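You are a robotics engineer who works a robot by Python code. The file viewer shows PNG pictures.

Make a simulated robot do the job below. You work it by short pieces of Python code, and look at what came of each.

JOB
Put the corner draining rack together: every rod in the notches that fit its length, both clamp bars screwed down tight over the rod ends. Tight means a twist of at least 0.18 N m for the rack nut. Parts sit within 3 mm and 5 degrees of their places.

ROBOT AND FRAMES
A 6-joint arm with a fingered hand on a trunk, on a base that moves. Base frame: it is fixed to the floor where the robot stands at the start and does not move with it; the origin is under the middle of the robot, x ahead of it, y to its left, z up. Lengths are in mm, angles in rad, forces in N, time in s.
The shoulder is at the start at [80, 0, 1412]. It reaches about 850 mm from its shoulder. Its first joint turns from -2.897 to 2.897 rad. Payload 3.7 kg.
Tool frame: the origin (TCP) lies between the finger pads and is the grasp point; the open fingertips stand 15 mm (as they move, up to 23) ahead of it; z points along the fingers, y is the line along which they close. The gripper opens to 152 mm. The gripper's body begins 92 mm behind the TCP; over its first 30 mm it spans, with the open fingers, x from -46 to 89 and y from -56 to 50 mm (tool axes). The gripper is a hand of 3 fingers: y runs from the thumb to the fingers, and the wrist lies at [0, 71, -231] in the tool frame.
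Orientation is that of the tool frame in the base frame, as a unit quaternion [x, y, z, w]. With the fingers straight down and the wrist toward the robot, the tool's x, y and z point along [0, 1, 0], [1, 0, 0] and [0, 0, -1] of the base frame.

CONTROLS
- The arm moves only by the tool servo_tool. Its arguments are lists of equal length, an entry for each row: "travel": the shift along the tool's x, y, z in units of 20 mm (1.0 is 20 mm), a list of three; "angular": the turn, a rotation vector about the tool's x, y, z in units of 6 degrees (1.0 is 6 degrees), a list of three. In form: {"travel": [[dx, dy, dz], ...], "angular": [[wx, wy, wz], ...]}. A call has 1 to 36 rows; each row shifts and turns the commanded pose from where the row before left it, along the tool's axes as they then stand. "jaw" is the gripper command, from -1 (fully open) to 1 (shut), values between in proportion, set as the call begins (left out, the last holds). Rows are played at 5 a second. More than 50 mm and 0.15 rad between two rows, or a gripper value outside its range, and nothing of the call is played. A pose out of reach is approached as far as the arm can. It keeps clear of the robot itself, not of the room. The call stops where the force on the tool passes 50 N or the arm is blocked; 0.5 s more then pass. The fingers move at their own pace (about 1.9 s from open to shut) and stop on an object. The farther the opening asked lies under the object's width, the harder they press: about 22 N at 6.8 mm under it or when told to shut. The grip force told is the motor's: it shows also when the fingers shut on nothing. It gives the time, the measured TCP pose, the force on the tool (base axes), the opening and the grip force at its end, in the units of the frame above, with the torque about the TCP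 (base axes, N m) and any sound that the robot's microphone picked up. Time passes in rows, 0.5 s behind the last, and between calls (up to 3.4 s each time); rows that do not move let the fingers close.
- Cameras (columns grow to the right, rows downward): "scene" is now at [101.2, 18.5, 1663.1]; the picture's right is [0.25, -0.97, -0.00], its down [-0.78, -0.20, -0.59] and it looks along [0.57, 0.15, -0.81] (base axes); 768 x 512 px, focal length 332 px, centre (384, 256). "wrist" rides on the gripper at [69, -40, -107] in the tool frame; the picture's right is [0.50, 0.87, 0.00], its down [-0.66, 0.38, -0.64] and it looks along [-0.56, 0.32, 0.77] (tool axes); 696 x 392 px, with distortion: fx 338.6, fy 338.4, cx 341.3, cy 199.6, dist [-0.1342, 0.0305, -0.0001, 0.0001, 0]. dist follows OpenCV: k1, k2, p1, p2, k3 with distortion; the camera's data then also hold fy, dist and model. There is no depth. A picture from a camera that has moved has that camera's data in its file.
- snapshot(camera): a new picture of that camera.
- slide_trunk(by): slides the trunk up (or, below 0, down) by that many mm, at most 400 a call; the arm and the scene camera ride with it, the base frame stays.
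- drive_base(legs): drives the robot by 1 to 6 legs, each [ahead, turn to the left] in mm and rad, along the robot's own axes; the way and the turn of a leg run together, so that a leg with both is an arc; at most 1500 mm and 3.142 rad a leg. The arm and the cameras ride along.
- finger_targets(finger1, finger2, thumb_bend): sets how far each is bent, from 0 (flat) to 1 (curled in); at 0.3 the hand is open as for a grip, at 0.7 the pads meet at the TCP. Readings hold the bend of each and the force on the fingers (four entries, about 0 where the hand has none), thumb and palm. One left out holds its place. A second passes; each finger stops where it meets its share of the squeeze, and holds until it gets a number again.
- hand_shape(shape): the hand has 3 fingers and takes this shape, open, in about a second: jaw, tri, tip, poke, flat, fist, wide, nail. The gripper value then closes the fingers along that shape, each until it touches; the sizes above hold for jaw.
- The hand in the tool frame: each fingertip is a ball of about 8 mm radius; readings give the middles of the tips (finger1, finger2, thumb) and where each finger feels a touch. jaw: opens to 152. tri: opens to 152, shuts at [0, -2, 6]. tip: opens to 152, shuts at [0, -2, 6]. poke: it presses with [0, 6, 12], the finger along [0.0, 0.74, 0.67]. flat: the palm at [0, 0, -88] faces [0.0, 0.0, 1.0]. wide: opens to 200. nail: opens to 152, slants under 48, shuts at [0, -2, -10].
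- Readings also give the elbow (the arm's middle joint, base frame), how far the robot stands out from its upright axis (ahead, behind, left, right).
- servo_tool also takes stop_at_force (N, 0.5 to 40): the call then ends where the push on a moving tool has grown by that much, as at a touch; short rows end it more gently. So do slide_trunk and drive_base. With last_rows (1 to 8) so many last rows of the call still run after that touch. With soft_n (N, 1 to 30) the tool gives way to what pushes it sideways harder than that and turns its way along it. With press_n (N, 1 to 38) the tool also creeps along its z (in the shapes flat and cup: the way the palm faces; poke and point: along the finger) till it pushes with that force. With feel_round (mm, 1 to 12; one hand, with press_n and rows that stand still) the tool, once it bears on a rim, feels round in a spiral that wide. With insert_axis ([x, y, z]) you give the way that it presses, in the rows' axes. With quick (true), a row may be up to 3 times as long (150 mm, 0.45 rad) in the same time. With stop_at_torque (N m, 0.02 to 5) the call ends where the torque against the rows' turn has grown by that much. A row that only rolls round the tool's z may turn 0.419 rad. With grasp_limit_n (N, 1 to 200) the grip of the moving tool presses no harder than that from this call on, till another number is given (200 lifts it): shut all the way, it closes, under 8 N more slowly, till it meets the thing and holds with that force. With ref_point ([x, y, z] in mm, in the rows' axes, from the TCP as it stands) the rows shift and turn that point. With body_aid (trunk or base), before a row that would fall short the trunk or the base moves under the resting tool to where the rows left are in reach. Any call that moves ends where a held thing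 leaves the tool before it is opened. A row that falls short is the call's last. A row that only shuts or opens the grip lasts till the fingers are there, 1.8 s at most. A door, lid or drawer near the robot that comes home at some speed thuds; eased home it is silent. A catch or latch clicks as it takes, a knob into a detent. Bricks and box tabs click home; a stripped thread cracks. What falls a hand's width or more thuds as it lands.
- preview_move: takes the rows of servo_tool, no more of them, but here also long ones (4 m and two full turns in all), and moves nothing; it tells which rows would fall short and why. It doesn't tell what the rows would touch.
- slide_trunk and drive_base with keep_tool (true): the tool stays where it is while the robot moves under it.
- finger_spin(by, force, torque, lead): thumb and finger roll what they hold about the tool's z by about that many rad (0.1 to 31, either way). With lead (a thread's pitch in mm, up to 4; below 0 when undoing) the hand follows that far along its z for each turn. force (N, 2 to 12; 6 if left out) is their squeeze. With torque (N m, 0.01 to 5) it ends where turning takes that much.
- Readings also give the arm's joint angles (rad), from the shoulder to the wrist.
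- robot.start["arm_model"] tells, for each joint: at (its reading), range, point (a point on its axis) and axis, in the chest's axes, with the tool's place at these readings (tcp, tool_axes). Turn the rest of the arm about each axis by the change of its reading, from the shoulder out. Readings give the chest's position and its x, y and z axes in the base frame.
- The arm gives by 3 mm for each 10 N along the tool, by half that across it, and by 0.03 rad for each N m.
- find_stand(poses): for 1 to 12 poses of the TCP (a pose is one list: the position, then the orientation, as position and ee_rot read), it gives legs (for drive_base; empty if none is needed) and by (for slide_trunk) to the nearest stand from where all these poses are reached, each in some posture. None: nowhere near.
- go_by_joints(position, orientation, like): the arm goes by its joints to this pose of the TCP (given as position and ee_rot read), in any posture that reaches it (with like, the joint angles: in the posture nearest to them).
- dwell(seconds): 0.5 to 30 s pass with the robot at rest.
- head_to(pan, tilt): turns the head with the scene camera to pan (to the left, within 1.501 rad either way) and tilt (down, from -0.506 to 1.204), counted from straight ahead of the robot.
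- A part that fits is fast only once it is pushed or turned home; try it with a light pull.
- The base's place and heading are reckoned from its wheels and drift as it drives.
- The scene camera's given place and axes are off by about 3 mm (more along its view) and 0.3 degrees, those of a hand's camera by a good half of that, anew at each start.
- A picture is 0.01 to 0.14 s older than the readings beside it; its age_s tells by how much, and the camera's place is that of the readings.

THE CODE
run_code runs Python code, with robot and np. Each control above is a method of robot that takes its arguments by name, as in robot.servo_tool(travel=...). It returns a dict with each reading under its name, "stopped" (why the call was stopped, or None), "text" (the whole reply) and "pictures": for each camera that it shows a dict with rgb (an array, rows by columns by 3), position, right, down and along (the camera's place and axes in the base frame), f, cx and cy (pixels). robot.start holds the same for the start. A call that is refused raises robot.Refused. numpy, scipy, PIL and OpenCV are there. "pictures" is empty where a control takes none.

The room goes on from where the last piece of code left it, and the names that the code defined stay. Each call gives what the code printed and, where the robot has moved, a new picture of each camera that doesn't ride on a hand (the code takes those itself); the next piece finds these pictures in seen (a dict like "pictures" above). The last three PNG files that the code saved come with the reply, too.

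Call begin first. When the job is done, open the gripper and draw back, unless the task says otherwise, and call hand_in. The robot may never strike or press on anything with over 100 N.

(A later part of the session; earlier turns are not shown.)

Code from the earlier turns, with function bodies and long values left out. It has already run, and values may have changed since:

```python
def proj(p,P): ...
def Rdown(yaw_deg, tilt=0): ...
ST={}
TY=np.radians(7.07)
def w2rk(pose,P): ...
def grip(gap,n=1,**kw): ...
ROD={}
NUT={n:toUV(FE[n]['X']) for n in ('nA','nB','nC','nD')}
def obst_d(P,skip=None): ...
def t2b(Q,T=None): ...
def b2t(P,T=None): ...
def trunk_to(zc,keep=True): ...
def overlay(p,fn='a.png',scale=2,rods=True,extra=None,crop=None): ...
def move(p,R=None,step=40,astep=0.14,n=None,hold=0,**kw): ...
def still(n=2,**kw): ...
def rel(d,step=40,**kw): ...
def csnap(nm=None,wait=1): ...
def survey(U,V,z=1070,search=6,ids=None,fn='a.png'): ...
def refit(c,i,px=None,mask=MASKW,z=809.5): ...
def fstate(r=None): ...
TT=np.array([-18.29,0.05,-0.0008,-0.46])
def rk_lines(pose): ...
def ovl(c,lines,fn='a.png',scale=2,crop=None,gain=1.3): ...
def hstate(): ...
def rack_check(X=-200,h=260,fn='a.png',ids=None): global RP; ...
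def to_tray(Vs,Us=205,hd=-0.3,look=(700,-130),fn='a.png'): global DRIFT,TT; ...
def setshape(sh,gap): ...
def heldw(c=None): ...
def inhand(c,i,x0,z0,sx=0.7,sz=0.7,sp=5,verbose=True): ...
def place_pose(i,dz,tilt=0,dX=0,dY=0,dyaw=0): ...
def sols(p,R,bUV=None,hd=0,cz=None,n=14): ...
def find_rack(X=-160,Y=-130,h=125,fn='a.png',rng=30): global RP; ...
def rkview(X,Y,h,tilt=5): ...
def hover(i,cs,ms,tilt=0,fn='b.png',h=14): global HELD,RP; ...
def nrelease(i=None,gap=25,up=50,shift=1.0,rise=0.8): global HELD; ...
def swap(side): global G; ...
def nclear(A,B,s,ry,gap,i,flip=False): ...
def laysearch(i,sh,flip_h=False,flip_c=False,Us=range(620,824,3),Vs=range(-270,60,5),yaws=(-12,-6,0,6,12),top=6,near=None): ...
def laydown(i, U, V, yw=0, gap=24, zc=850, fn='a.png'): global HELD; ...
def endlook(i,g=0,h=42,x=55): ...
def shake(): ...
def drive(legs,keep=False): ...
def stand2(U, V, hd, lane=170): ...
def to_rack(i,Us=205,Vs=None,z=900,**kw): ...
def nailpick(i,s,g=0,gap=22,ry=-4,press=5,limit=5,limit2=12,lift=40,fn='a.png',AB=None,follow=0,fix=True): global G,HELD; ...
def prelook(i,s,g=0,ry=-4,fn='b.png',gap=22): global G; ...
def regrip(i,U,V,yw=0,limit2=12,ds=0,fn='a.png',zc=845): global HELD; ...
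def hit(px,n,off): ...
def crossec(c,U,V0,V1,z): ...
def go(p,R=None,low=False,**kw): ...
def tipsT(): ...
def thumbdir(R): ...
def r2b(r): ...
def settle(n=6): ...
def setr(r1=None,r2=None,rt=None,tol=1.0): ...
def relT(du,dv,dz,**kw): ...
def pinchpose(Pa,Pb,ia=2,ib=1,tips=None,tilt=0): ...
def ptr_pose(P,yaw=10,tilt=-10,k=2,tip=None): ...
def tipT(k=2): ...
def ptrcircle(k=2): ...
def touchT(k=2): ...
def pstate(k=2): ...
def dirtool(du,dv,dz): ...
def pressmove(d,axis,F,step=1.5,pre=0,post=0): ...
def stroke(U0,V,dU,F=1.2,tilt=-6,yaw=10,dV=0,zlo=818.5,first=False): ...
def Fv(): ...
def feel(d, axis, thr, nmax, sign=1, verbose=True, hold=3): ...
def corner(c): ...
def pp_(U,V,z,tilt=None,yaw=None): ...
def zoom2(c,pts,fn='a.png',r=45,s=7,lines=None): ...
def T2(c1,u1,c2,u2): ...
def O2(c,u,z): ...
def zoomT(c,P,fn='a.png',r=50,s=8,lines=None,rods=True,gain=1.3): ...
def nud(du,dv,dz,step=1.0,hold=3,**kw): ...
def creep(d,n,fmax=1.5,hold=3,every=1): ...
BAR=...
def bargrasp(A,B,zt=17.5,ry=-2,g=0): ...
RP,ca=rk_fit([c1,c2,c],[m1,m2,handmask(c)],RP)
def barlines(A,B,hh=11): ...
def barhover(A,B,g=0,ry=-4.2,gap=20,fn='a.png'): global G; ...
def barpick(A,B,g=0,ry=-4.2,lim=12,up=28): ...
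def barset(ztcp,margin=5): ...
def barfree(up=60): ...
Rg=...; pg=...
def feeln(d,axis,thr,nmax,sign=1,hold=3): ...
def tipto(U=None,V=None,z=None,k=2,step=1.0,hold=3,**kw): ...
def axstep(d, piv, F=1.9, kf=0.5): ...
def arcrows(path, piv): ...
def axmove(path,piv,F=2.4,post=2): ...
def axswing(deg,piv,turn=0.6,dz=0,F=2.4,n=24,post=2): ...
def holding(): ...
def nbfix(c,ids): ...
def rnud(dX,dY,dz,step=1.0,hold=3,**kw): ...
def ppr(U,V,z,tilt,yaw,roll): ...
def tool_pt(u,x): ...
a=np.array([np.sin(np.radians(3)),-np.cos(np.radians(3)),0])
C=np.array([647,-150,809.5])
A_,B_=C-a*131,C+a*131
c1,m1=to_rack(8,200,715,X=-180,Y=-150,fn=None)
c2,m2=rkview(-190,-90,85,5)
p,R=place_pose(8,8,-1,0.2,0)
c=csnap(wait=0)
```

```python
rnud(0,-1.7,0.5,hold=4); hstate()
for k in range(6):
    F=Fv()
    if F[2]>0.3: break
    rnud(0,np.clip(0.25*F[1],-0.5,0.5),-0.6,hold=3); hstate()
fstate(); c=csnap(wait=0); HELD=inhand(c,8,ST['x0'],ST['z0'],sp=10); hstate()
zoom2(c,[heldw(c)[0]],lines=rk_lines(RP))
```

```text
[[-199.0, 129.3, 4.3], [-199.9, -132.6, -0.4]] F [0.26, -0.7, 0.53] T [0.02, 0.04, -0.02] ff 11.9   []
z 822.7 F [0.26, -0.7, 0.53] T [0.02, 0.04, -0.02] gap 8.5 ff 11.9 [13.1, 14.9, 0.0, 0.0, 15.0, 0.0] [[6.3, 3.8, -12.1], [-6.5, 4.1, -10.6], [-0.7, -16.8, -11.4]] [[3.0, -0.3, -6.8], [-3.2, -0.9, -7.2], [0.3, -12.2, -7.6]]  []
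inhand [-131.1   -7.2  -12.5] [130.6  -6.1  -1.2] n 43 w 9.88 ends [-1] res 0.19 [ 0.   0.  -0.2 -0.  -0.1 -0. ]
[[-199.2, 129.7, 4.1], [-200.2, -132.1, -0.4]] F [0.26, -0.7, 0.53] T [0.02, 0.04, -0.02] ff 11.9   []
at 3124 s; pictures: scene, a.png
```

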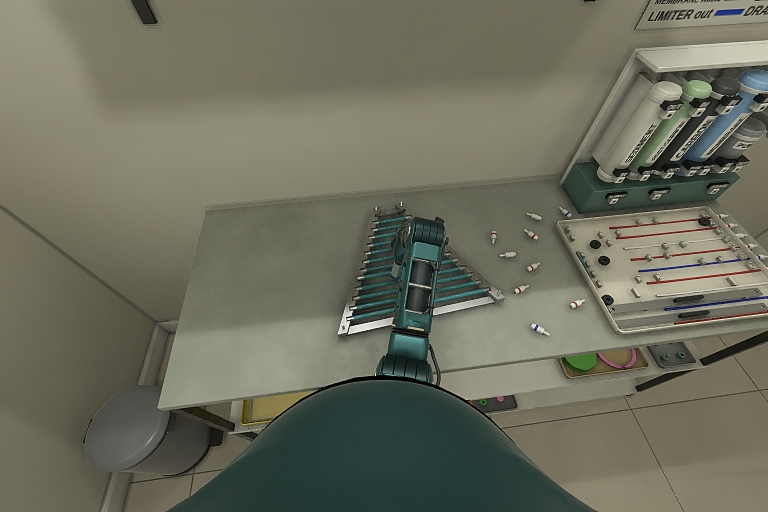

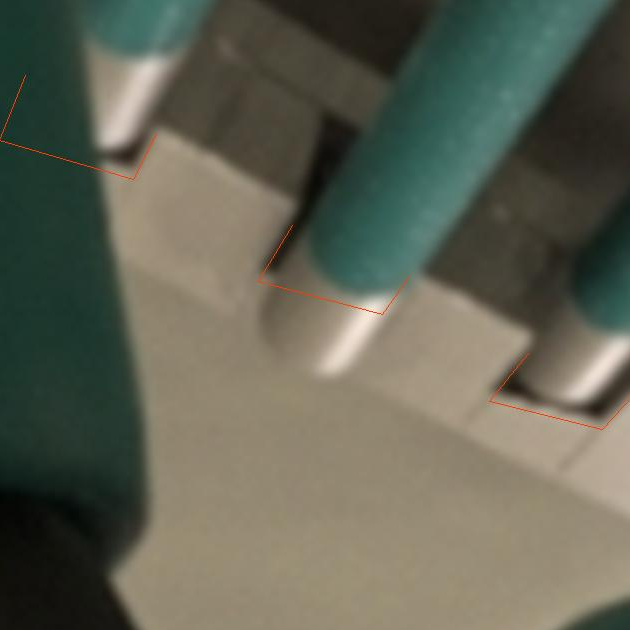

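```python
rnud(0,0,1.0,hold=3); hstate(); ys=[]
for k in range(8):
    rnud(0,-0.6,0,hold=4); hstate()
    if Fv()[1]>0.7: break
c=csnap(wait=0); HELD=inhand(c,8,ST['x0'],ST['z0'],sp=10); hstate()
zoom2(c,[heldw(c)[0]],lines=rk_lines(RP))
```

```text
[[-199.4, 129.8, 5.0], [-200.2, -132.1, 0.7]] F [0.11, -0.04, -0.81] T [-0.02, 0.0, 0.0] ff 11.9   []
[[-199.3, 129.3, 4.9], [-200.0, -132.6, 0.7]] F [0.14, -0.03, -0.71] T [0.01, 0.01, 0.0] ff 12.2   []
[[-199.6, 128.7, 5.0], [-200.3, -133.2, 0.9]] F [0.25, 0.25, -0.23] T [0.0, 0.05, 0.02] ff 12.4   []
[[-199.7, 128.3, 5.0], [-200.4, -133.6, 0.8]] F [0.09, 0.01, -0.76] T [0.01, -0.01, 0.0] ff 12.2   []
[[-199.8, 128.0, 4.9], [-200.6, -133.8, 0.8]] F [-0.33, 0.17, -0.62] T [0.02, 0.04, -0.01] ff 12.4   []
[[-199.6, 127.9, 4.9], [-200.1, -134.0, 0.8]] F [-0.93, 2.09, -0.38] T [0.02, 0.02, -0.05] ff 12.0   []
inhand [-131.1   -8.   -10.8] [130.7  -5.3  -2.9] n 44 w 9.89 ends [-1] res 0.18 [ 0.  -0.  -0.2 -0.  -0.2  0. ]
[[-198.7, 128.2, 3.0], [-200.6, -133.7, 2.3]] F [-0.93, 2.09, -0.38] T [0.02, 0.02, -0.05] ff 12.0   []
at 3130 s; pictures: scene, a.png
```

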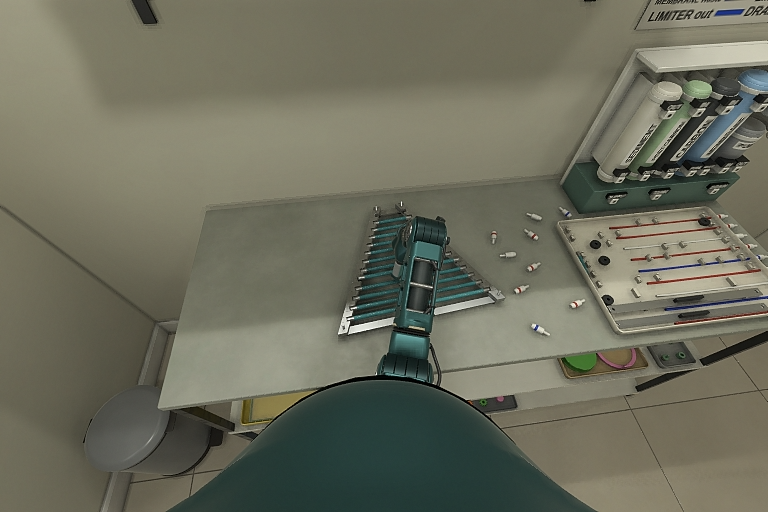

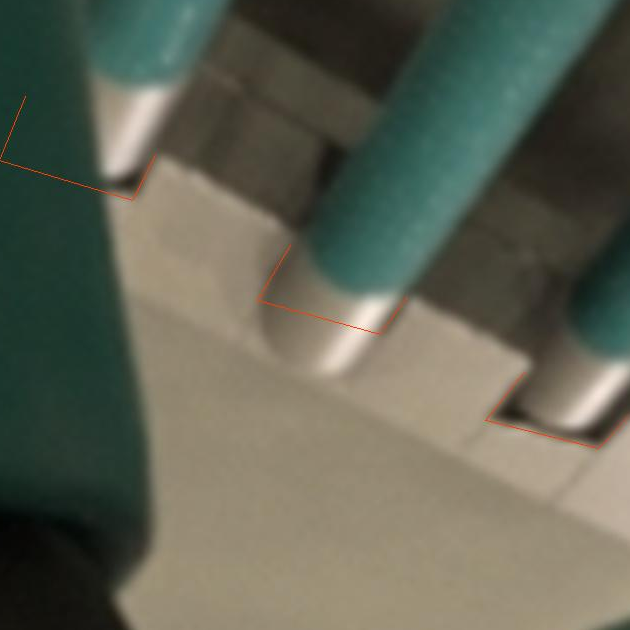

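```python
rnud(0,1.5,-0.5,hold=4); hstate()
ok=nrelease(8,gap=20,up=70,rise=1.0,shift=0.3); print(ok); assert ok
rel([0,0,110]); ca=rack_check(-200,255,ids=[6,7,8,9,10,11,12],fn='b.png')
```

```text
[[-198.9, 129.2, 2.5], [-200.9, -132.7, 1.9]] F [-0.04, 0.94, -0.39] T [0.02, -0.02, 0.06] ff 12.1   []
z 824.7 F [0.37, 0.15, 0.74] T [-0.01, -0.02, -0.04] gap 19.9 ff 0.2 [0.0, 1.4, 0.1, 0.0, 0.0, 0.0] [[16.5, 9.2, -9.8], [-16.8, 9.0, -9.2], [0.1, -18.4, -9.2]] [None, [-16.9, 14.1, -2.2], None]  []
z 826.1 F [0.36, -0.36, 0.13] T [0.01, 0.01, 0.03] gap 20.7 ff 0.1 [0.1, 0.0, 0.0, 0.0, 0.0, 0.1] [[16.5, 9.2, -9.8], [-17.1, 9.8, -9.1], [0.1, -18.4, -9.2]] None  []
True
rack [634.6051, 673.7418, 0.2246, 827.2726] d [1.238, -0.493, -0.001, 0.299] [13] res 0.04
6 want X -149.8 [-149.2  109.5   -5. ] [-149.5 -109.2   -5. ] 1 1 L 218.7 w 10.55
7 want X -174.8 [-174.2  121.2   -5. ] [-174.4 -119.7   -5. ] 1 1 L 241.0 w 10.7
8 want X -199.8 [-198.3  130.5   -5. ] [-198.7 -132.4   -5. ] 1 1 L 263.0 w 10.67
9 want X -224.7 [-225.   142.7   -5. ] [-224.6 -141.9   -5. ] 1 1 L 284.6 w 10.86
10 want X -249.7 [-248.8  153.    -5. ] [-248.6 -153.9   -5. ] 1 1 L 306.9 w 10.74
11 want X -274.7 [-273.1  164.3   -5. ] [-273.3 -164.6   -5. ] 1 1 L 328.8 w 10.24
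12 want X -299.6 [-298.   174.6   -5. ] [-298.2 -174.5   -5. ] 0 0 L 349.1 w 10.34
at 3143 s; pictures: scene, b.png
```

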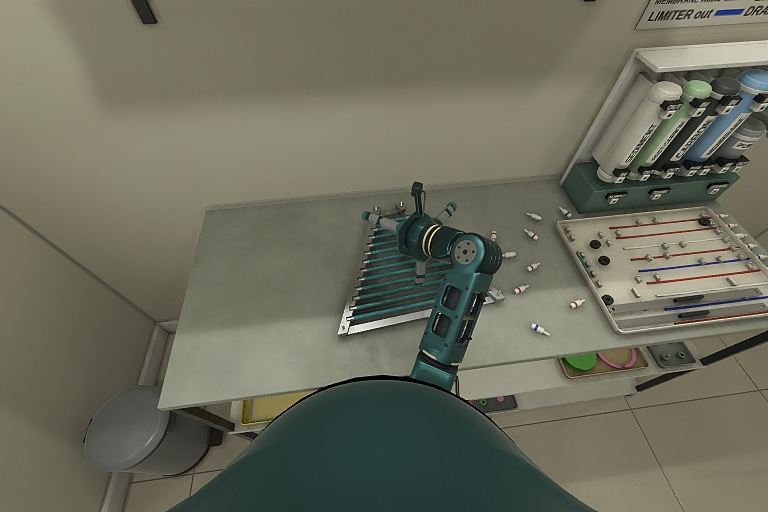

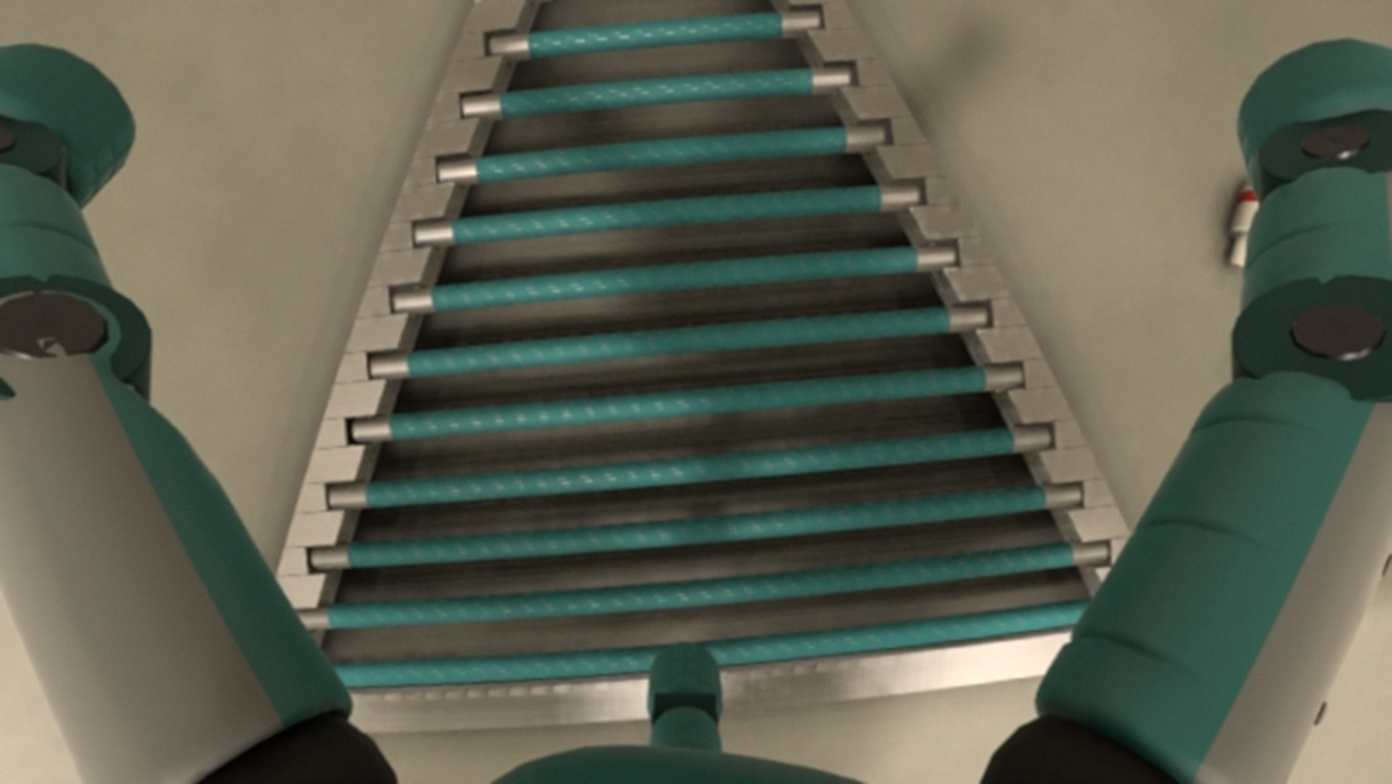

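```python
c=to_tray(260,Us=190,hd=-0.35,look=(660,20),fn=None); refit(c,0)
ovl(c,barlines(*[t2b(P) for P in BAR[1]])+barlines(*[t2b(P) for P in BAR[2]]),'b.png',gain=1.1)
print(sols(*bargrasp(*[t2b(P) for P in BAR[1]])),sols(*bargrasp(t2b([721.5,86,823]),t2b([721.5,-286,823]))))
```

```text
stand [194. 256.] -0.316
tray 12 / 13 [-2.540386e+02 -3.345740e+01 -8.800000e-03 -1.311700e+00] res px 0.39
tray 10 / 10 [-2.535885e+02 -3.328730e+01 -6.900000e-03 -1.273900e+00] res px 0.2
base [192. 260.]
rod 0 [765.1 104.  809.5] [678.7 115.1 809.5] moved [ 2.3 -0.4 -0. ] [ 0.8  0.8 -0. ] L 87.0 16 1 1 10.4
[([0.6, 0.36, 0.0, 1.66, 0.53, -1.55, 2.36], 0.46)] [([0.41, 0.69, 0.0, 1.1, 0.46, -1.26, 2.4], 0.6)]
at 3162 s; pictures: scene, b.png
```

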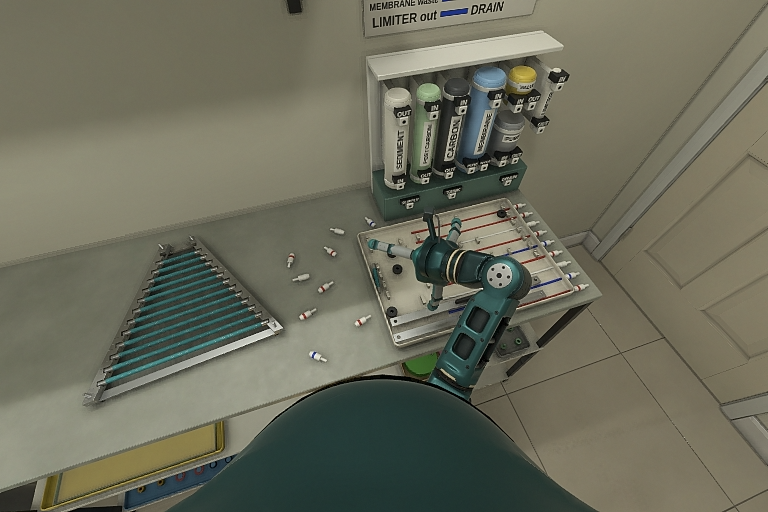

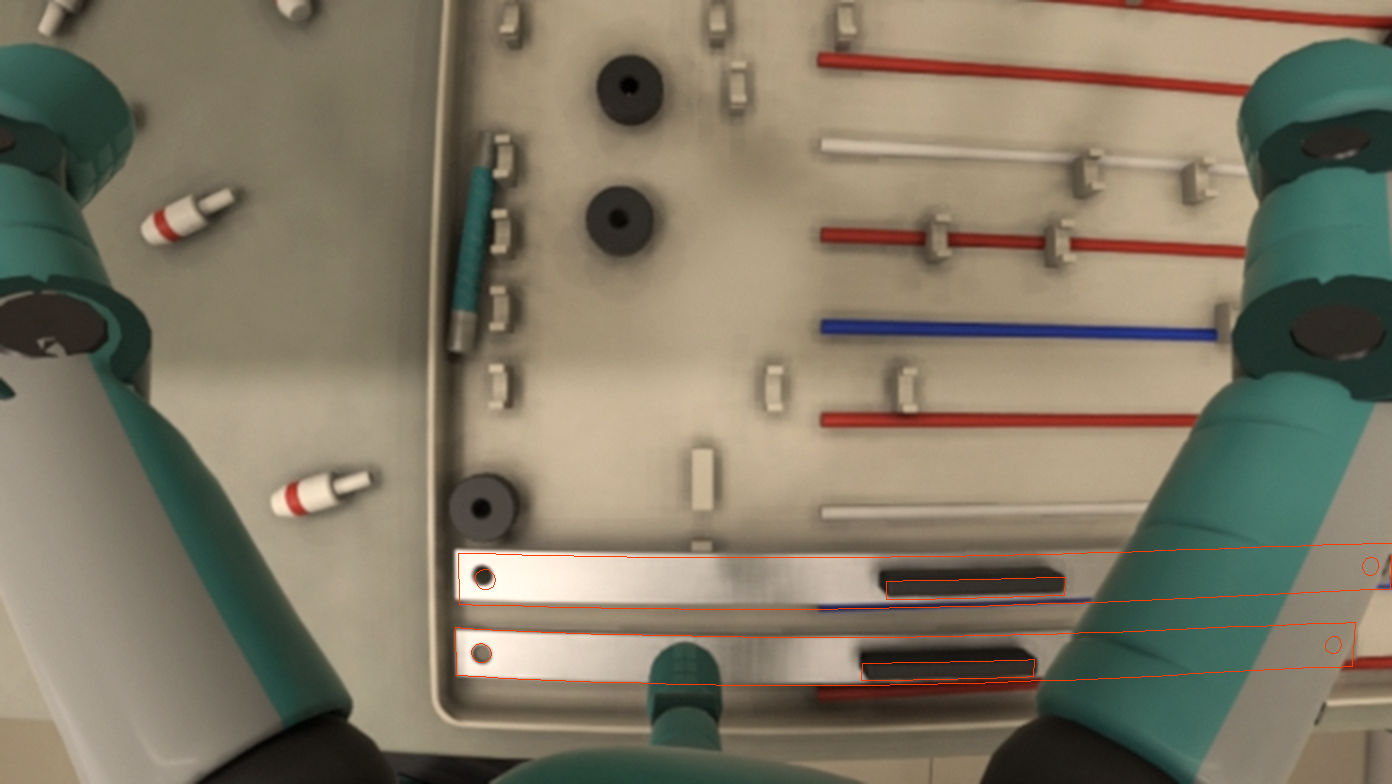

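```python
h=b2t(O2(c,(483,575),818+TT[3])); print(h.round(1)); BAR[1]=[np.array([h[0],h[1],818.]),np.array([h[0]-0.5,h[1]-372,818.])]
c=survey(640,-110,search=6,fn=None)
A,B=[t2b(P) for P in BAR[1]]; c=barhover(A,B)
```

```text
[590.8 101.9 818. ]
tray 12 / 13 [-2.537359e+02 -3.345140e+01 -3.900000e-03 -1.485100e+00] res px 0.21
at 3172 s; pictures: scene, a.png
```

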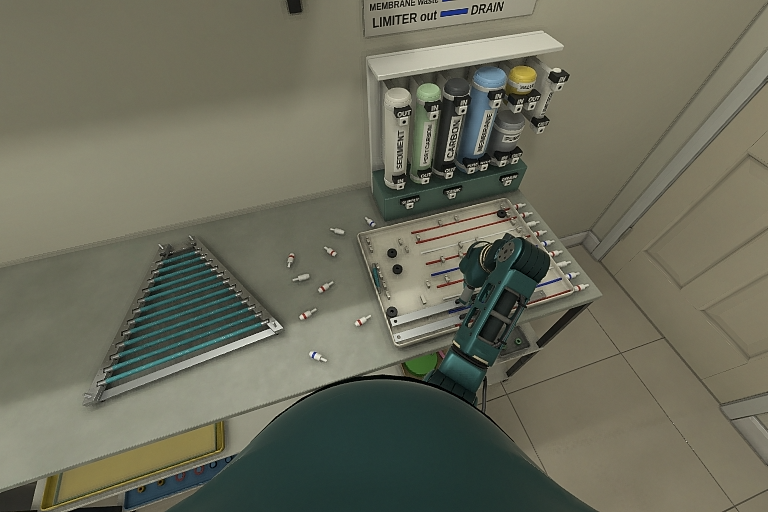

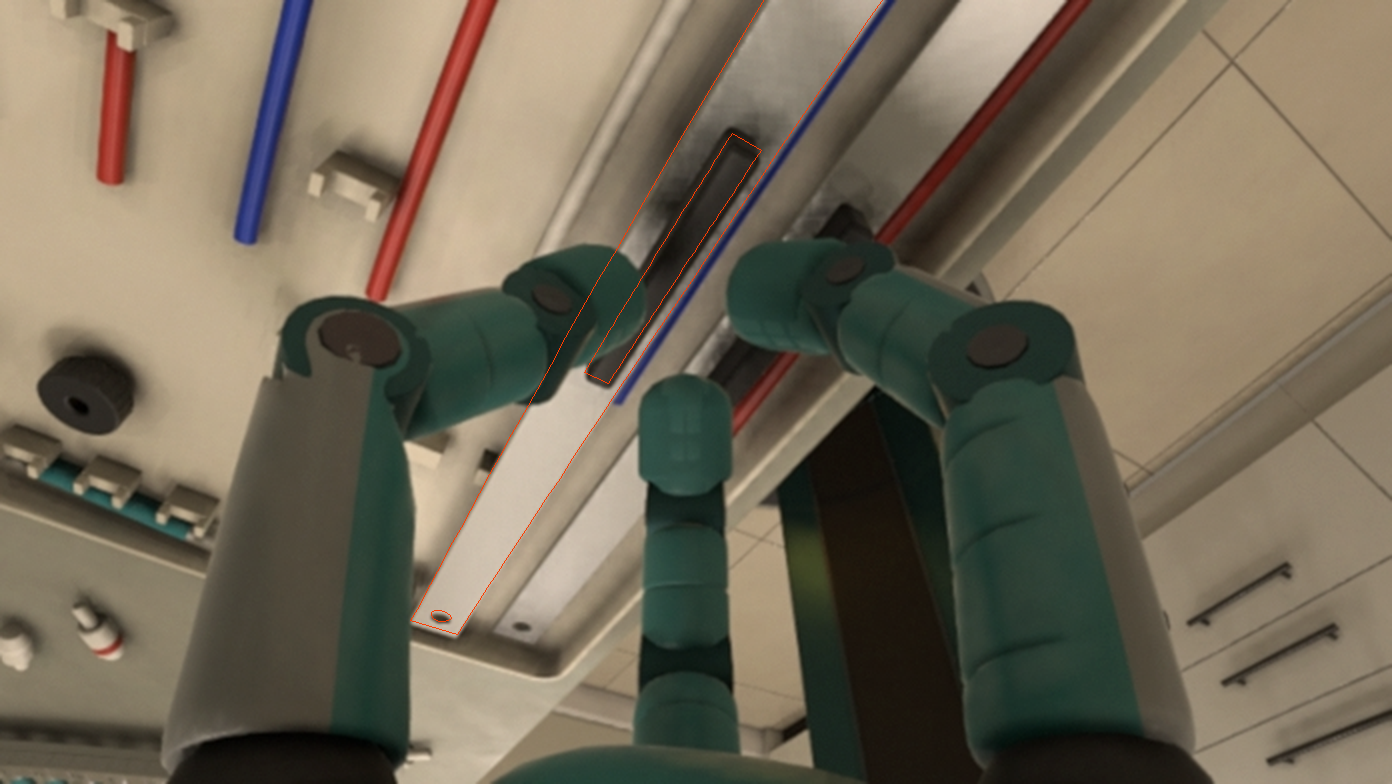

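```python
ok=barpick(A,B); print(ok); assert ok
BAR[1]=[np.array([721.5,85.5,822.7]),np.array([721.5,-286.5,822.7])]
pg,Rg=bargrasp(*[t2b(P) for P in BAR[1]],zt=16.4,ry=-5.5)
go(np.r_[pg[:2],ST['p'][2]+3],Rg,step=8); move(pg+[0,0,10],Rg,step=4,hold=2); fstate()
c=csnap(wait=0); ovl(c,barlines(*[t2b(P+[0,0,10]) for P in BAR[1]]),'a.png',gain=1.15)
barset(pg[2],4); barfree()
```

```text
z 842.9 F [0.1, -0.16, 0.09] T [0.0, 0.05, -0.02] gap 17.6 ff 0.1 [0.0, 0.0, 0.0, 0.1, 0.1, 0.0] [[14.9, 9.2, 5.7], [-15.2, 9.0, 6.2], [-0.6, -17.1, 5.7]] None  []
stands high
False
Traceback (most recent call last):
  File "code279", line 1, in <module>
    ok=barpick(A,B); print(ok); assert ok
                                       ^^
AssertionError
at 3176 s; pictures: scene
```

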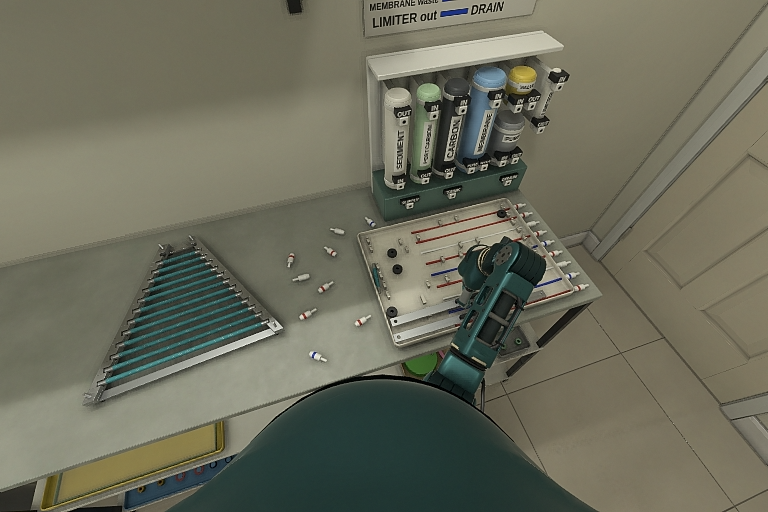

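```python
def barpick(A,B,g=0,ry=-4.2,lim=12,up=28):
    pg,Rg=bargrasp(A,B,zt=16.4,ry=ry,g=g)
    move(pg+[0,0,9],Rg,step=4,hold=1); grip(17); still(3)
    for k in range(18):
        dz=ST['p'][2]-pg[2]
        if dz<-1.5: break
        e=(pg-ST['p'])[:2]*0.4; rel([e[0],e[1],-(1.5 if dz>3.5 else 0.7)],hold=3)
        if Fv()[2]>0.7: break
    fstate(); print('dz',(ST['p']-pg).round(1))
    if ST['p'][2]>pg[2]+2.5: print('stands high'); return False
    still(8,jaw=1,grasp_limit_n=lim); still(3); fstate()
    ST['bpick']=(A.copy(),B.copy(),ST['p'].copy(),ST['R'].copy())
    nud(0,0,6,step=1,hold=4); fstate()
    if Fv()[2]>-1.6: print('no weight'); return False
    nud(0,0,up-6,step=3,hold=3); return True
ok=barpick(A,B); print(ok); assert ok
BAR[1]=[np.array([721.5,85.5,822.7]),np.array([721.5,-286.5,822.7])]
pg,Rg=bargrasp(*[t2b(P) for P in BAR[1]],zt=16.4,ry=-5.5)
go(np.r_[pg[:2],ST['p'][2]+3],Rg,step=8); move(pg+[0,0,10],Rg,step=4,hold=2); fstate()
c=csnap(wait=0); ovl(c,barlines(*[t2b(P+[0,0,10]) for P in BAR[1]]),'a.png',gain=1.15)
barset(pg[2],4); barfree()
```

```text
z 835.3 F [0.09, 0.1, 0.86] T [-0.03, -0.01, -0.04] gap 16.3 ff 0.0 [0.7, 0.0, 0.1, 0.0, 0.0, 0.0] [[14.9, 9.2, 5.7], [-15.2, 9.0, 6.2], [-0.2, -17.4, 6.9]] [[16.6, 3.8, 15.8], None, None]  []
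dz [-0.4 -0.2  0.9]
z 835.2 F [-0.12, 0.43, -0.03] T [0.01, 0.0, 0.02] gap 9.4 ff 12.0 [8.6, 11.9, 0.0, 0.0, 13.4, 0.0] [[6.2, 4.4, 3.3], [-6.2, 4.1, 5.0], [0.1, -16.2, 5.4]] [[3.4, 0.1, 4.2], [-3.7, 0.0, 5.4], [-0.3, -9.7, 5.1]]  []
z 840.8 F [-0.31, -0.27, -2.5] T [0.02, 0.03, 0.04] gap 9.2 ff 12.4 [9.4, 11.5, 0.1, 0.0, 12.8, 0.1] [[6.2, 4.4, 3.3], [-6.3, 1.6, 4.5], [0.1, -16.2, 5.4]] [[4.0, 0.2, 3.8], [-4.3, -0.1, 5.2], [-0.2, -10.4, 5.5]]  []
True
z 849.0 F [0.19, -0.23, -2.67] T [0.01, -0.03, 0.02] gap 8.8 ff 12.3 [9.8, 11.2, 0.0, 0.1, 12.6, 0.0] [[6.2, 4.4, 3.3], [-6.3, 1.6, 4.5], [-0.1, -15.9, 6.8]] [[4.0, 0.4, 5.2], [-4.4, -0.2, 4.9], [0.2, -10.1, 6.1]]  []
z 840.1 F [-0.17, -0.24, 0.13] T [0.04, -0.04, 0.01] gap 9.7 ff 12.4 [10.7, 12.1, 0.0, 0.0, 14.0, 0.1] [[6.2, 4.4, 3.3], [-6.3, 1.6, 4.5], [-0.2, -16.4, 5.7]] [[3.5, 0.0, 4.0], [-3.8, 0.0, 4.8], [0.0, -10.3, 6.1]]  []
z 839.4 F [-0.19, -0.2, 0.1] T [-0.01, -0.02, 0.01] gap 25.3 ff 0.0 [0.0, 0.0, 0.0, 0.0, 0.1, 0.0] [[17.9, 10.2, 6.0], [-19.1, 11.0, 5.9], [-0.5, -21.1, 5.9]] None  []
at 3213 s; pictures: scene, a.png
```

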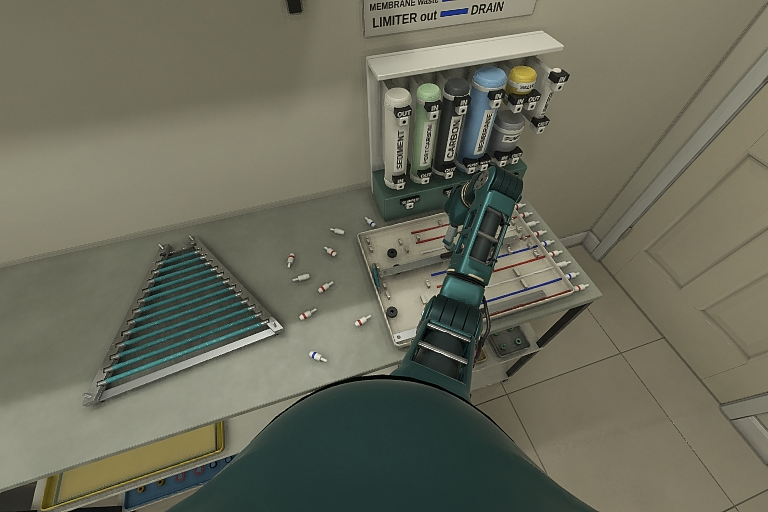

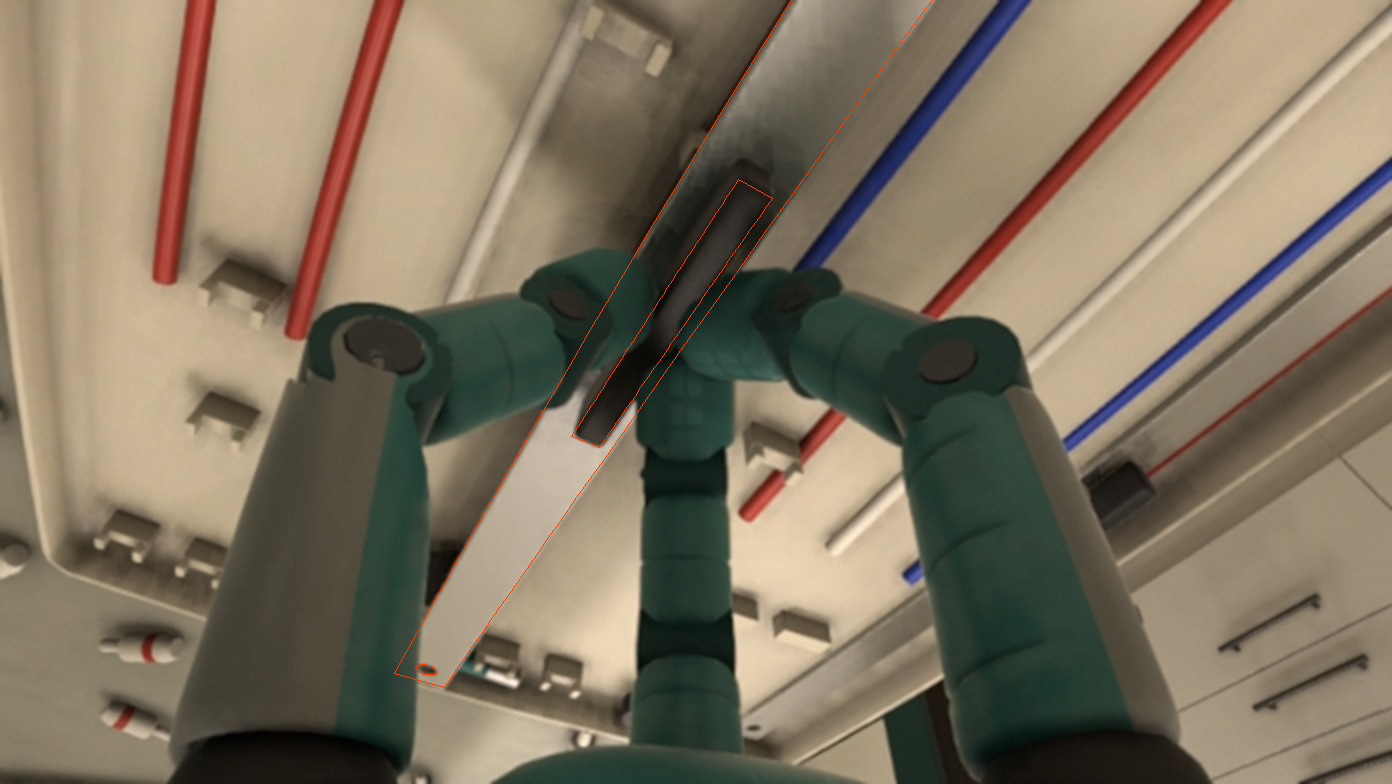

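```python
c=survey(650,50,search=6,fn=None); refit(c,0)
def nutfit(c,P,z=None):
    # centre of a nut's top face from its dark disc and hole
    P=t2b(P); best=None
    g=c['rgb'].astype(float).mean(2)
    th=np.linspace(0,2*np.pi,24,endpoint=False); ring=lambda Q,r:np.array([proj(c,Q+[r*np.cos(t),r*np.sin(t),0]) for t in th])
    from scipy.ndimage import map_coordinates
    S=lambda u:map_coordinates(g,[u[:,1],u[:,0]],order=1)
    for rng,st in((6,1.0),(1,0.2)):
        C=P if best is None else best[1]; best=None
        for dx in np.arange(-rng,rng+.01,st):
            for dy in np.arange(-rng,rng+.01,st):
                Q=C+[dx,dy,0]; o=S(ring(Q,5.2)); sc=(o-S(ring(Q,2.5))).mean()-0.5*o.std()
                if best is None or sc>best[0]: best=(sc,Q)
    return b2t(best[1]),best[0]
print(NUT)
for n in('nC','nA'):
    P,sc=nutfit(c,np.r_[NUT[n][:2],817.6]); print(n,P.round(1),round(sc,1)); NUT[n]=P
def circ(P,r): return [P+[r*np.cos(t),r*np.sin(t),0] for t in np.linspace(0,6.29,30)]
overlay(c,'a.png',extra=[circ(t2b(NUT[n]),r) for n in NUT for r in(3.7,13)])
still(2,jaw=-1,grasp_limit_n=200); tp=settle(); TL=-8; YW=0
print(sols(*pp_(640,111,812)),sols(*pp_(600,105,812)),sols(*pp_(775,108,812)))
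```

```text
tray 9 / 11 [-2.533758e+02 -3.341310e+01 -4.800000e-03 -8.050000e-01] res px 0.28
rod 0 [764.9 103.9 809.5] [678.5 115.1 809.5] moved [-0.1 -0.1  0. ] [-0.2 -0.   0. ] L 87.1 16 1 1 10.1
{'nA': array([781.25992372,  47.2719064 , 818.26947814]), 'nB': array([727.71691683,  50.44431294, 818.26227186]), 'nC': array([617.5      , 102.5      , 818.4784137]), 'nD': array([ 817.56159615, -303.30284573,  819.21515303])}
nC [616.7 102.6 817.6] 40.5
nA [781.5  47.2 817.6] 28.3
[([0.19, -0.06, 0.0, 2.18, 0.26, -1.62, 2.72], 0.28)] [([0.3, -0.15, 0.0, 2.27, 0.31, -1.65, 2.63], 0.29)] [([0.03, 0.29, 0.0, 1.73, 0.18, -1.49, 2.84], 0.16)]
at 3218 s; pictures: scene, a.png
```

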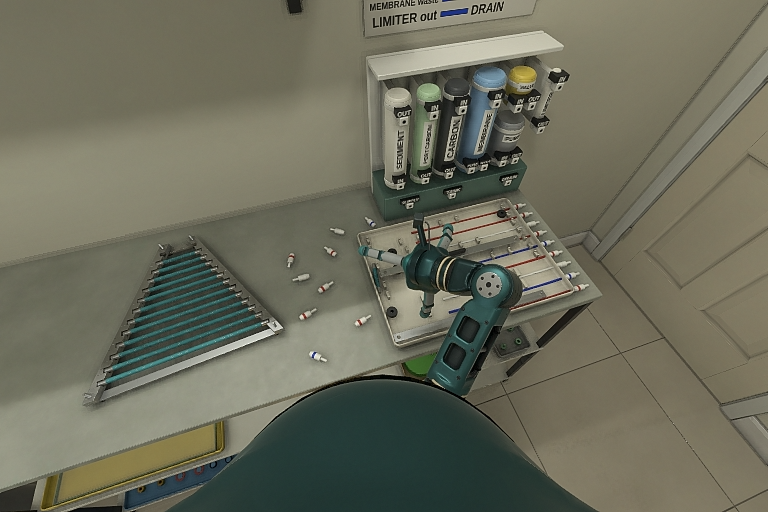

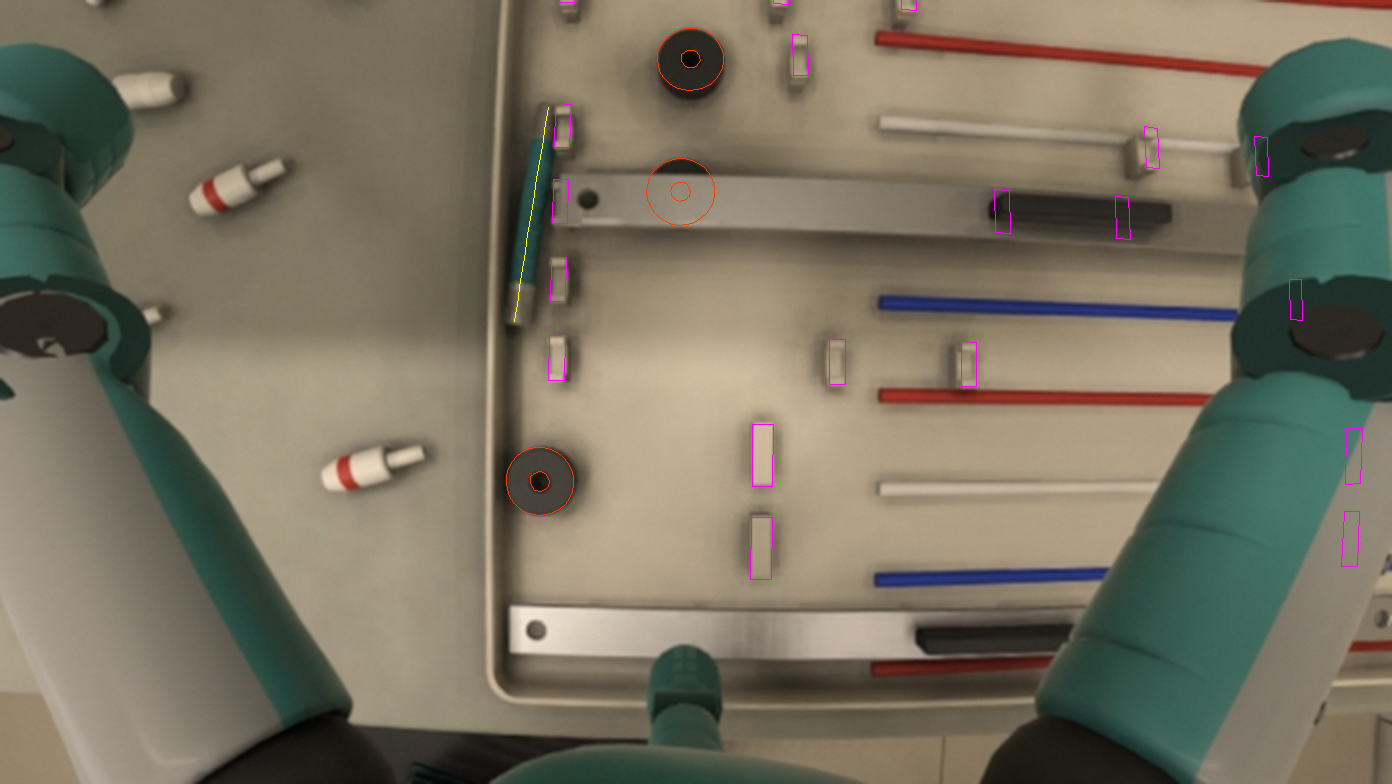

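```python
go(*pp_(660,108,900)); go(*pp_(642,108,845)); move(*pp_(642,108,830),step=5); move(*pp_(642,108,820),step=2,hold=3); pstate()
tipto(642,108,813); pstate()
feeln((0,0.6,0),1,0.5,12,-1); vw=tipT()[1]; nud(0,-1.2,0,hold=3); pstate()
for k in range(16):
    t=tipsT()[2]; nud(-3,np.clip(0.4*(vw-1.0-t[1]),-0.6,0.6),np.clip(0.4*(812.5-t[2]),-0.6,0.6),step=1.5,hold=2)
    if k%3==0: pstate()
    if np.linalg.norm(Fv())>1.5: pstate(); break
c=csnap(wait=1); ovl(c,[circ(t2b(NUT['nC']),13)],'a.png',gain=1.3)
```

```text
tip [641.6 108.  820.5] touch None F(U,V,z) [0.1 0.2 0.2] ff 0.0 
tip [641.9 108.  813. ] touch None F(U,V,z) [ 0.1 -0.6 -0.2] ff 0.1 
tip [641.3 112.3 813.2] touch [639.7 121.3 818.2] F(U,V,z) [-0.1 -1.1 -0.1] ff 0.9 
tip [641.5 111.3 813.3] touch [640.6 120.5 818.5] F(U,V,z) [-0.2 -0.6  0. ] ff 0.7 
tip [638.4 112.7 814.2] touch [638.6 120.6 818.3] F(U,V,z) [ 0.1 -0.4  0.2] ff 0.7 
tip [627.9 111.1 812.9] touch None F(U,V,z) [0.4 0.3 0.1] ff 0.2 
tip [618.8 111.1 812.9] touch [618.9 111.  805.6] F(U,V,z) [ 0.2 -0.7  0.2] ff 0.4 
tip [608.7 111.  811.9] touch [608.6 111.8 805.5] F(U,V,z) [-0.1  0.3  0.2] ff 0.2 
tip [601.3 111.6 812.5] touch [601.8 111.  805.2] F(U,V,z) [0.3 0.6 0.3] ff 0.5 
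tip [590.9 111.  812.6] touch [591.3 112.1 807. ] F(U,V,z) [ 0.4 -0.1  1. ] ff 0.8
at 3255 s; pictures: scene, a.png
```

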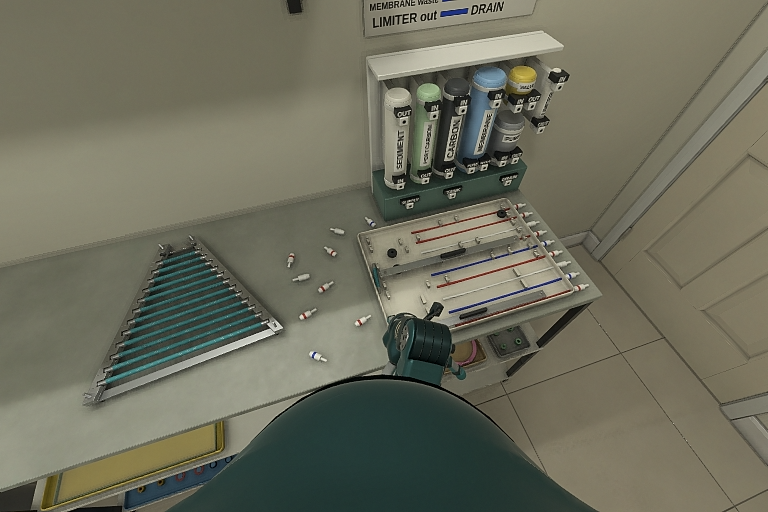

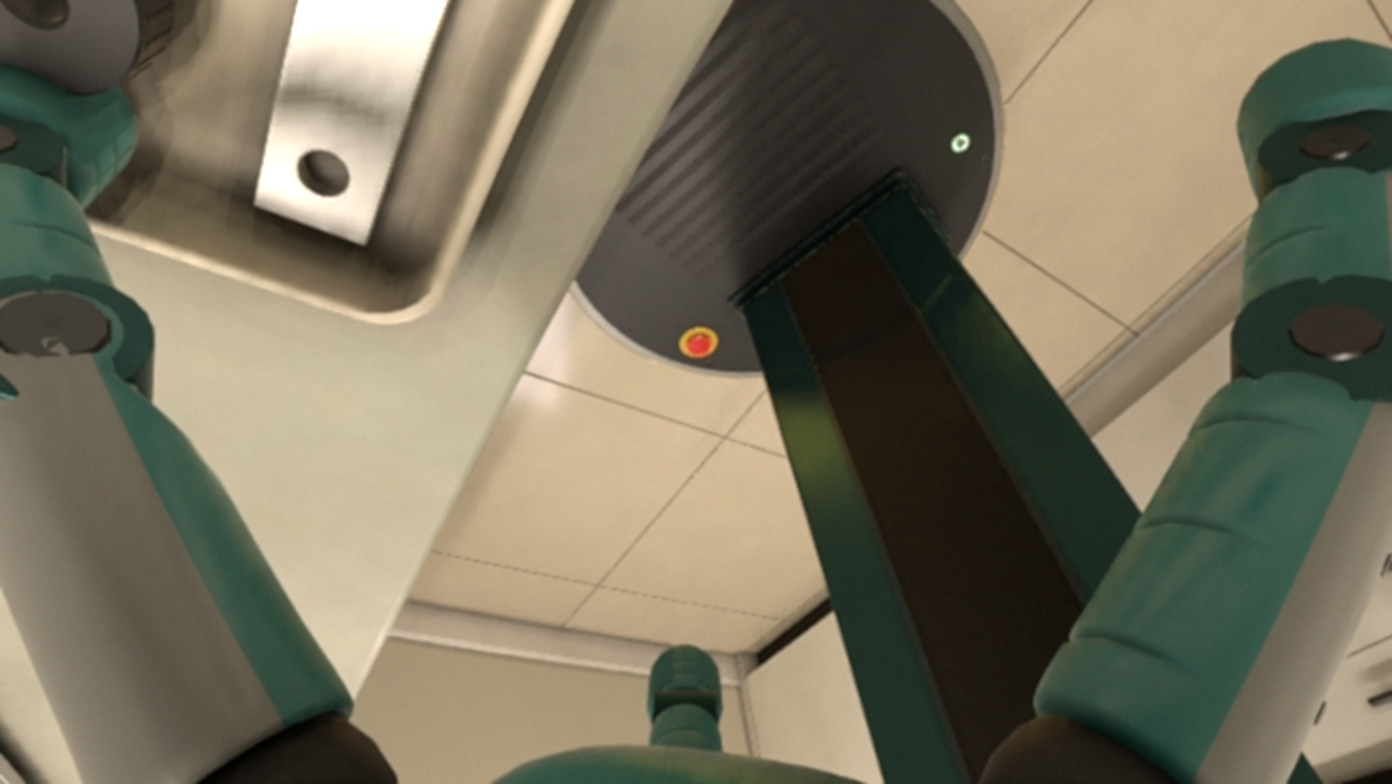

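```python
P=b2t(O2(c,(42,6),817.6+TT[3])); print(P.round(1))
tipto(P[0]-1,None,813.3,hold=1)
for k in range(9):
    t=tipsT()[2]; nud(np.clip(0.4*(P[0]-1-t[0]),-.5,.5),-3,np.clip(0.4*(813.2-t[2]),-0.6,0.6),step=1.5,hold=2)
    if np.linalg.norm(Fv())>1.5: break
pstate(); nud(0,3,0,hold=0); nud(0,0,70,step=10,hold=0)
c=survey(640,60,search=8,fn=None); NUT['nC']=np.array([P[0]+2,P[1]-26,817.6]); P,sc=nutfit(c,NUT['nC']); print(P.round(1),sc); NUT['nC']=P
overlay(c,'a.png',extra=[circ(t2b(NUT[n]),r) for n in NUT for r in(3.7,13)])
```

```text
[590.8  91.8 817.6]
tip [589.5  85.3 813. ] touch None F(U,V,z) [-0.1 -0.2  0. ] ff 0.1 
tray 9 / 11 [-2.531926e+02 -3.429570e+01 -5.400000e-03 -5.025000e-01] res px 0.33
[596.3  64.9 817.6] 15.475113313842835
at 3271 s; pictures: scene, a.png
```

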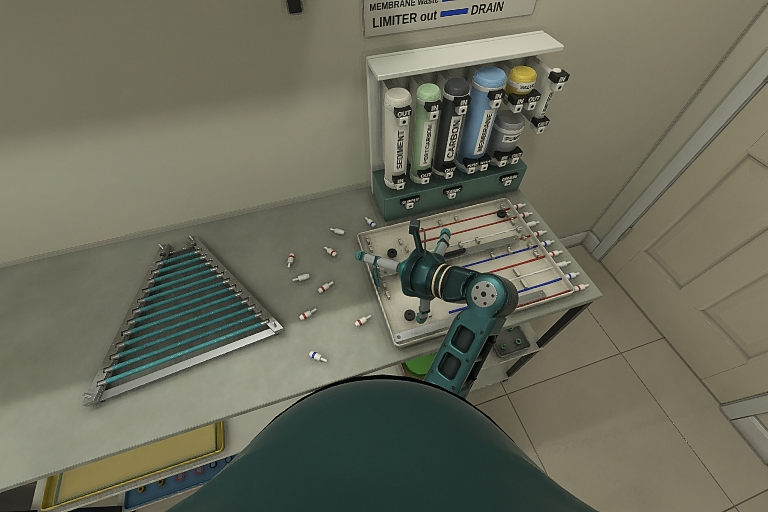

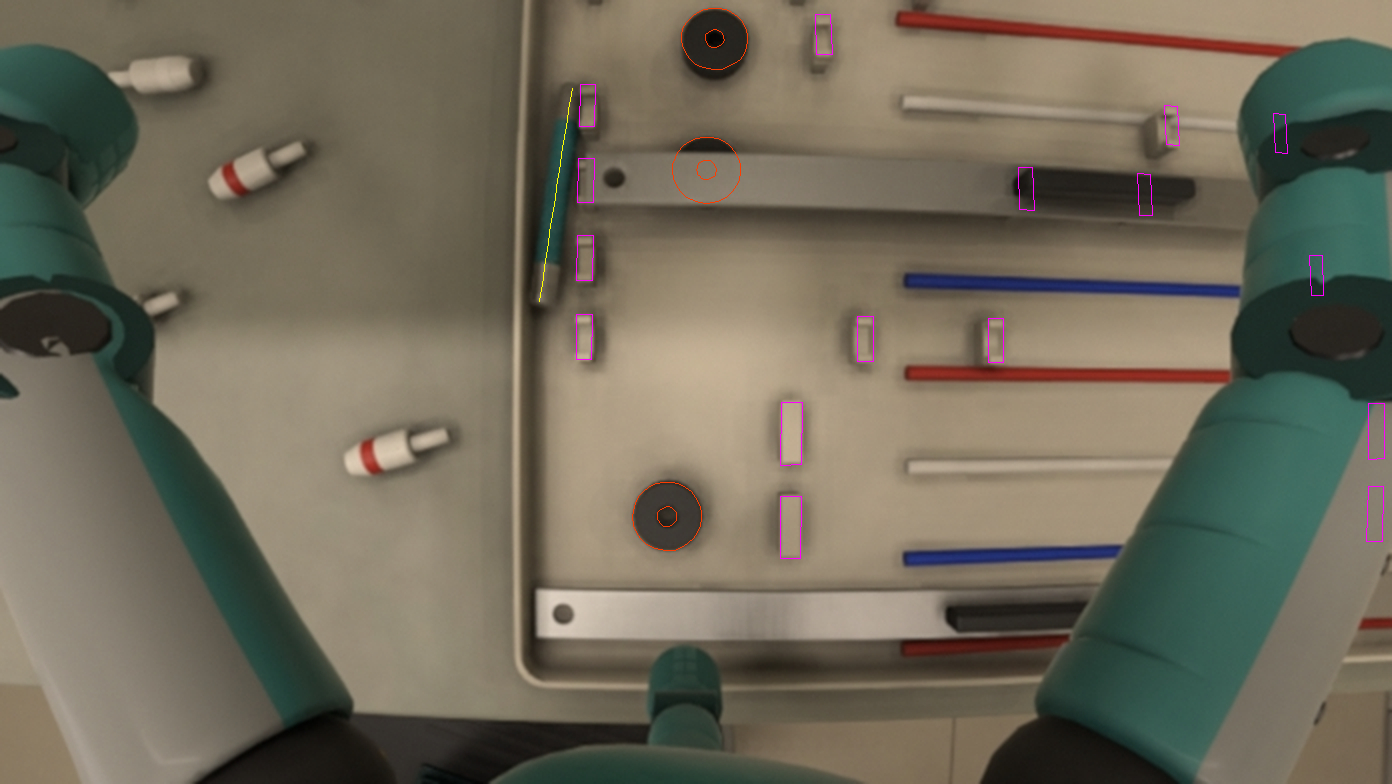

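```python
def nutpose(P,yaw=0,dz=2.6):
    # P: centre of the nut's top (base frame)
    return np.array(P,float)+[0,0,dz],Rdown(np.degrees(TY+TT[2])+yaw,0)
def nutfit2(c,P,rng=5):
    Q,sc=nutfit(c,b2t(P)); return t2b(Q),sc
pg,Rg=nutpose(t2b(NUT['nC']),10); print(sols(pg,Rg))
go(pg+[0,0,100],Rg); G=0; setshape('tip',36); print(ST['r']['fingertips'])
go(pg+[0,0,25],Rg,step=15); c=csnap(wait=2); P,sc=nutfit2(c,t2b(NUT['nC'])); print((P-t2b(NUT['nC'])).round(1),sc)
ovl(c,[circ(P,3.7),circ(P,13),circ(P-[0,0,14],13)],'a.png')
```

```text
[([0.3, 0.11, 0.0, 1.97, 0.47, -1.55, 2.48], 0.46)]
[[22.0, 13.6, 6.2], [-21.8, 12.3, 5.5], [-0.1, -26.0, 6.0]]
[-1.6  1.8 -0. ] 24.64202410360449
at 3279 s; pictures: scene, a.png
```

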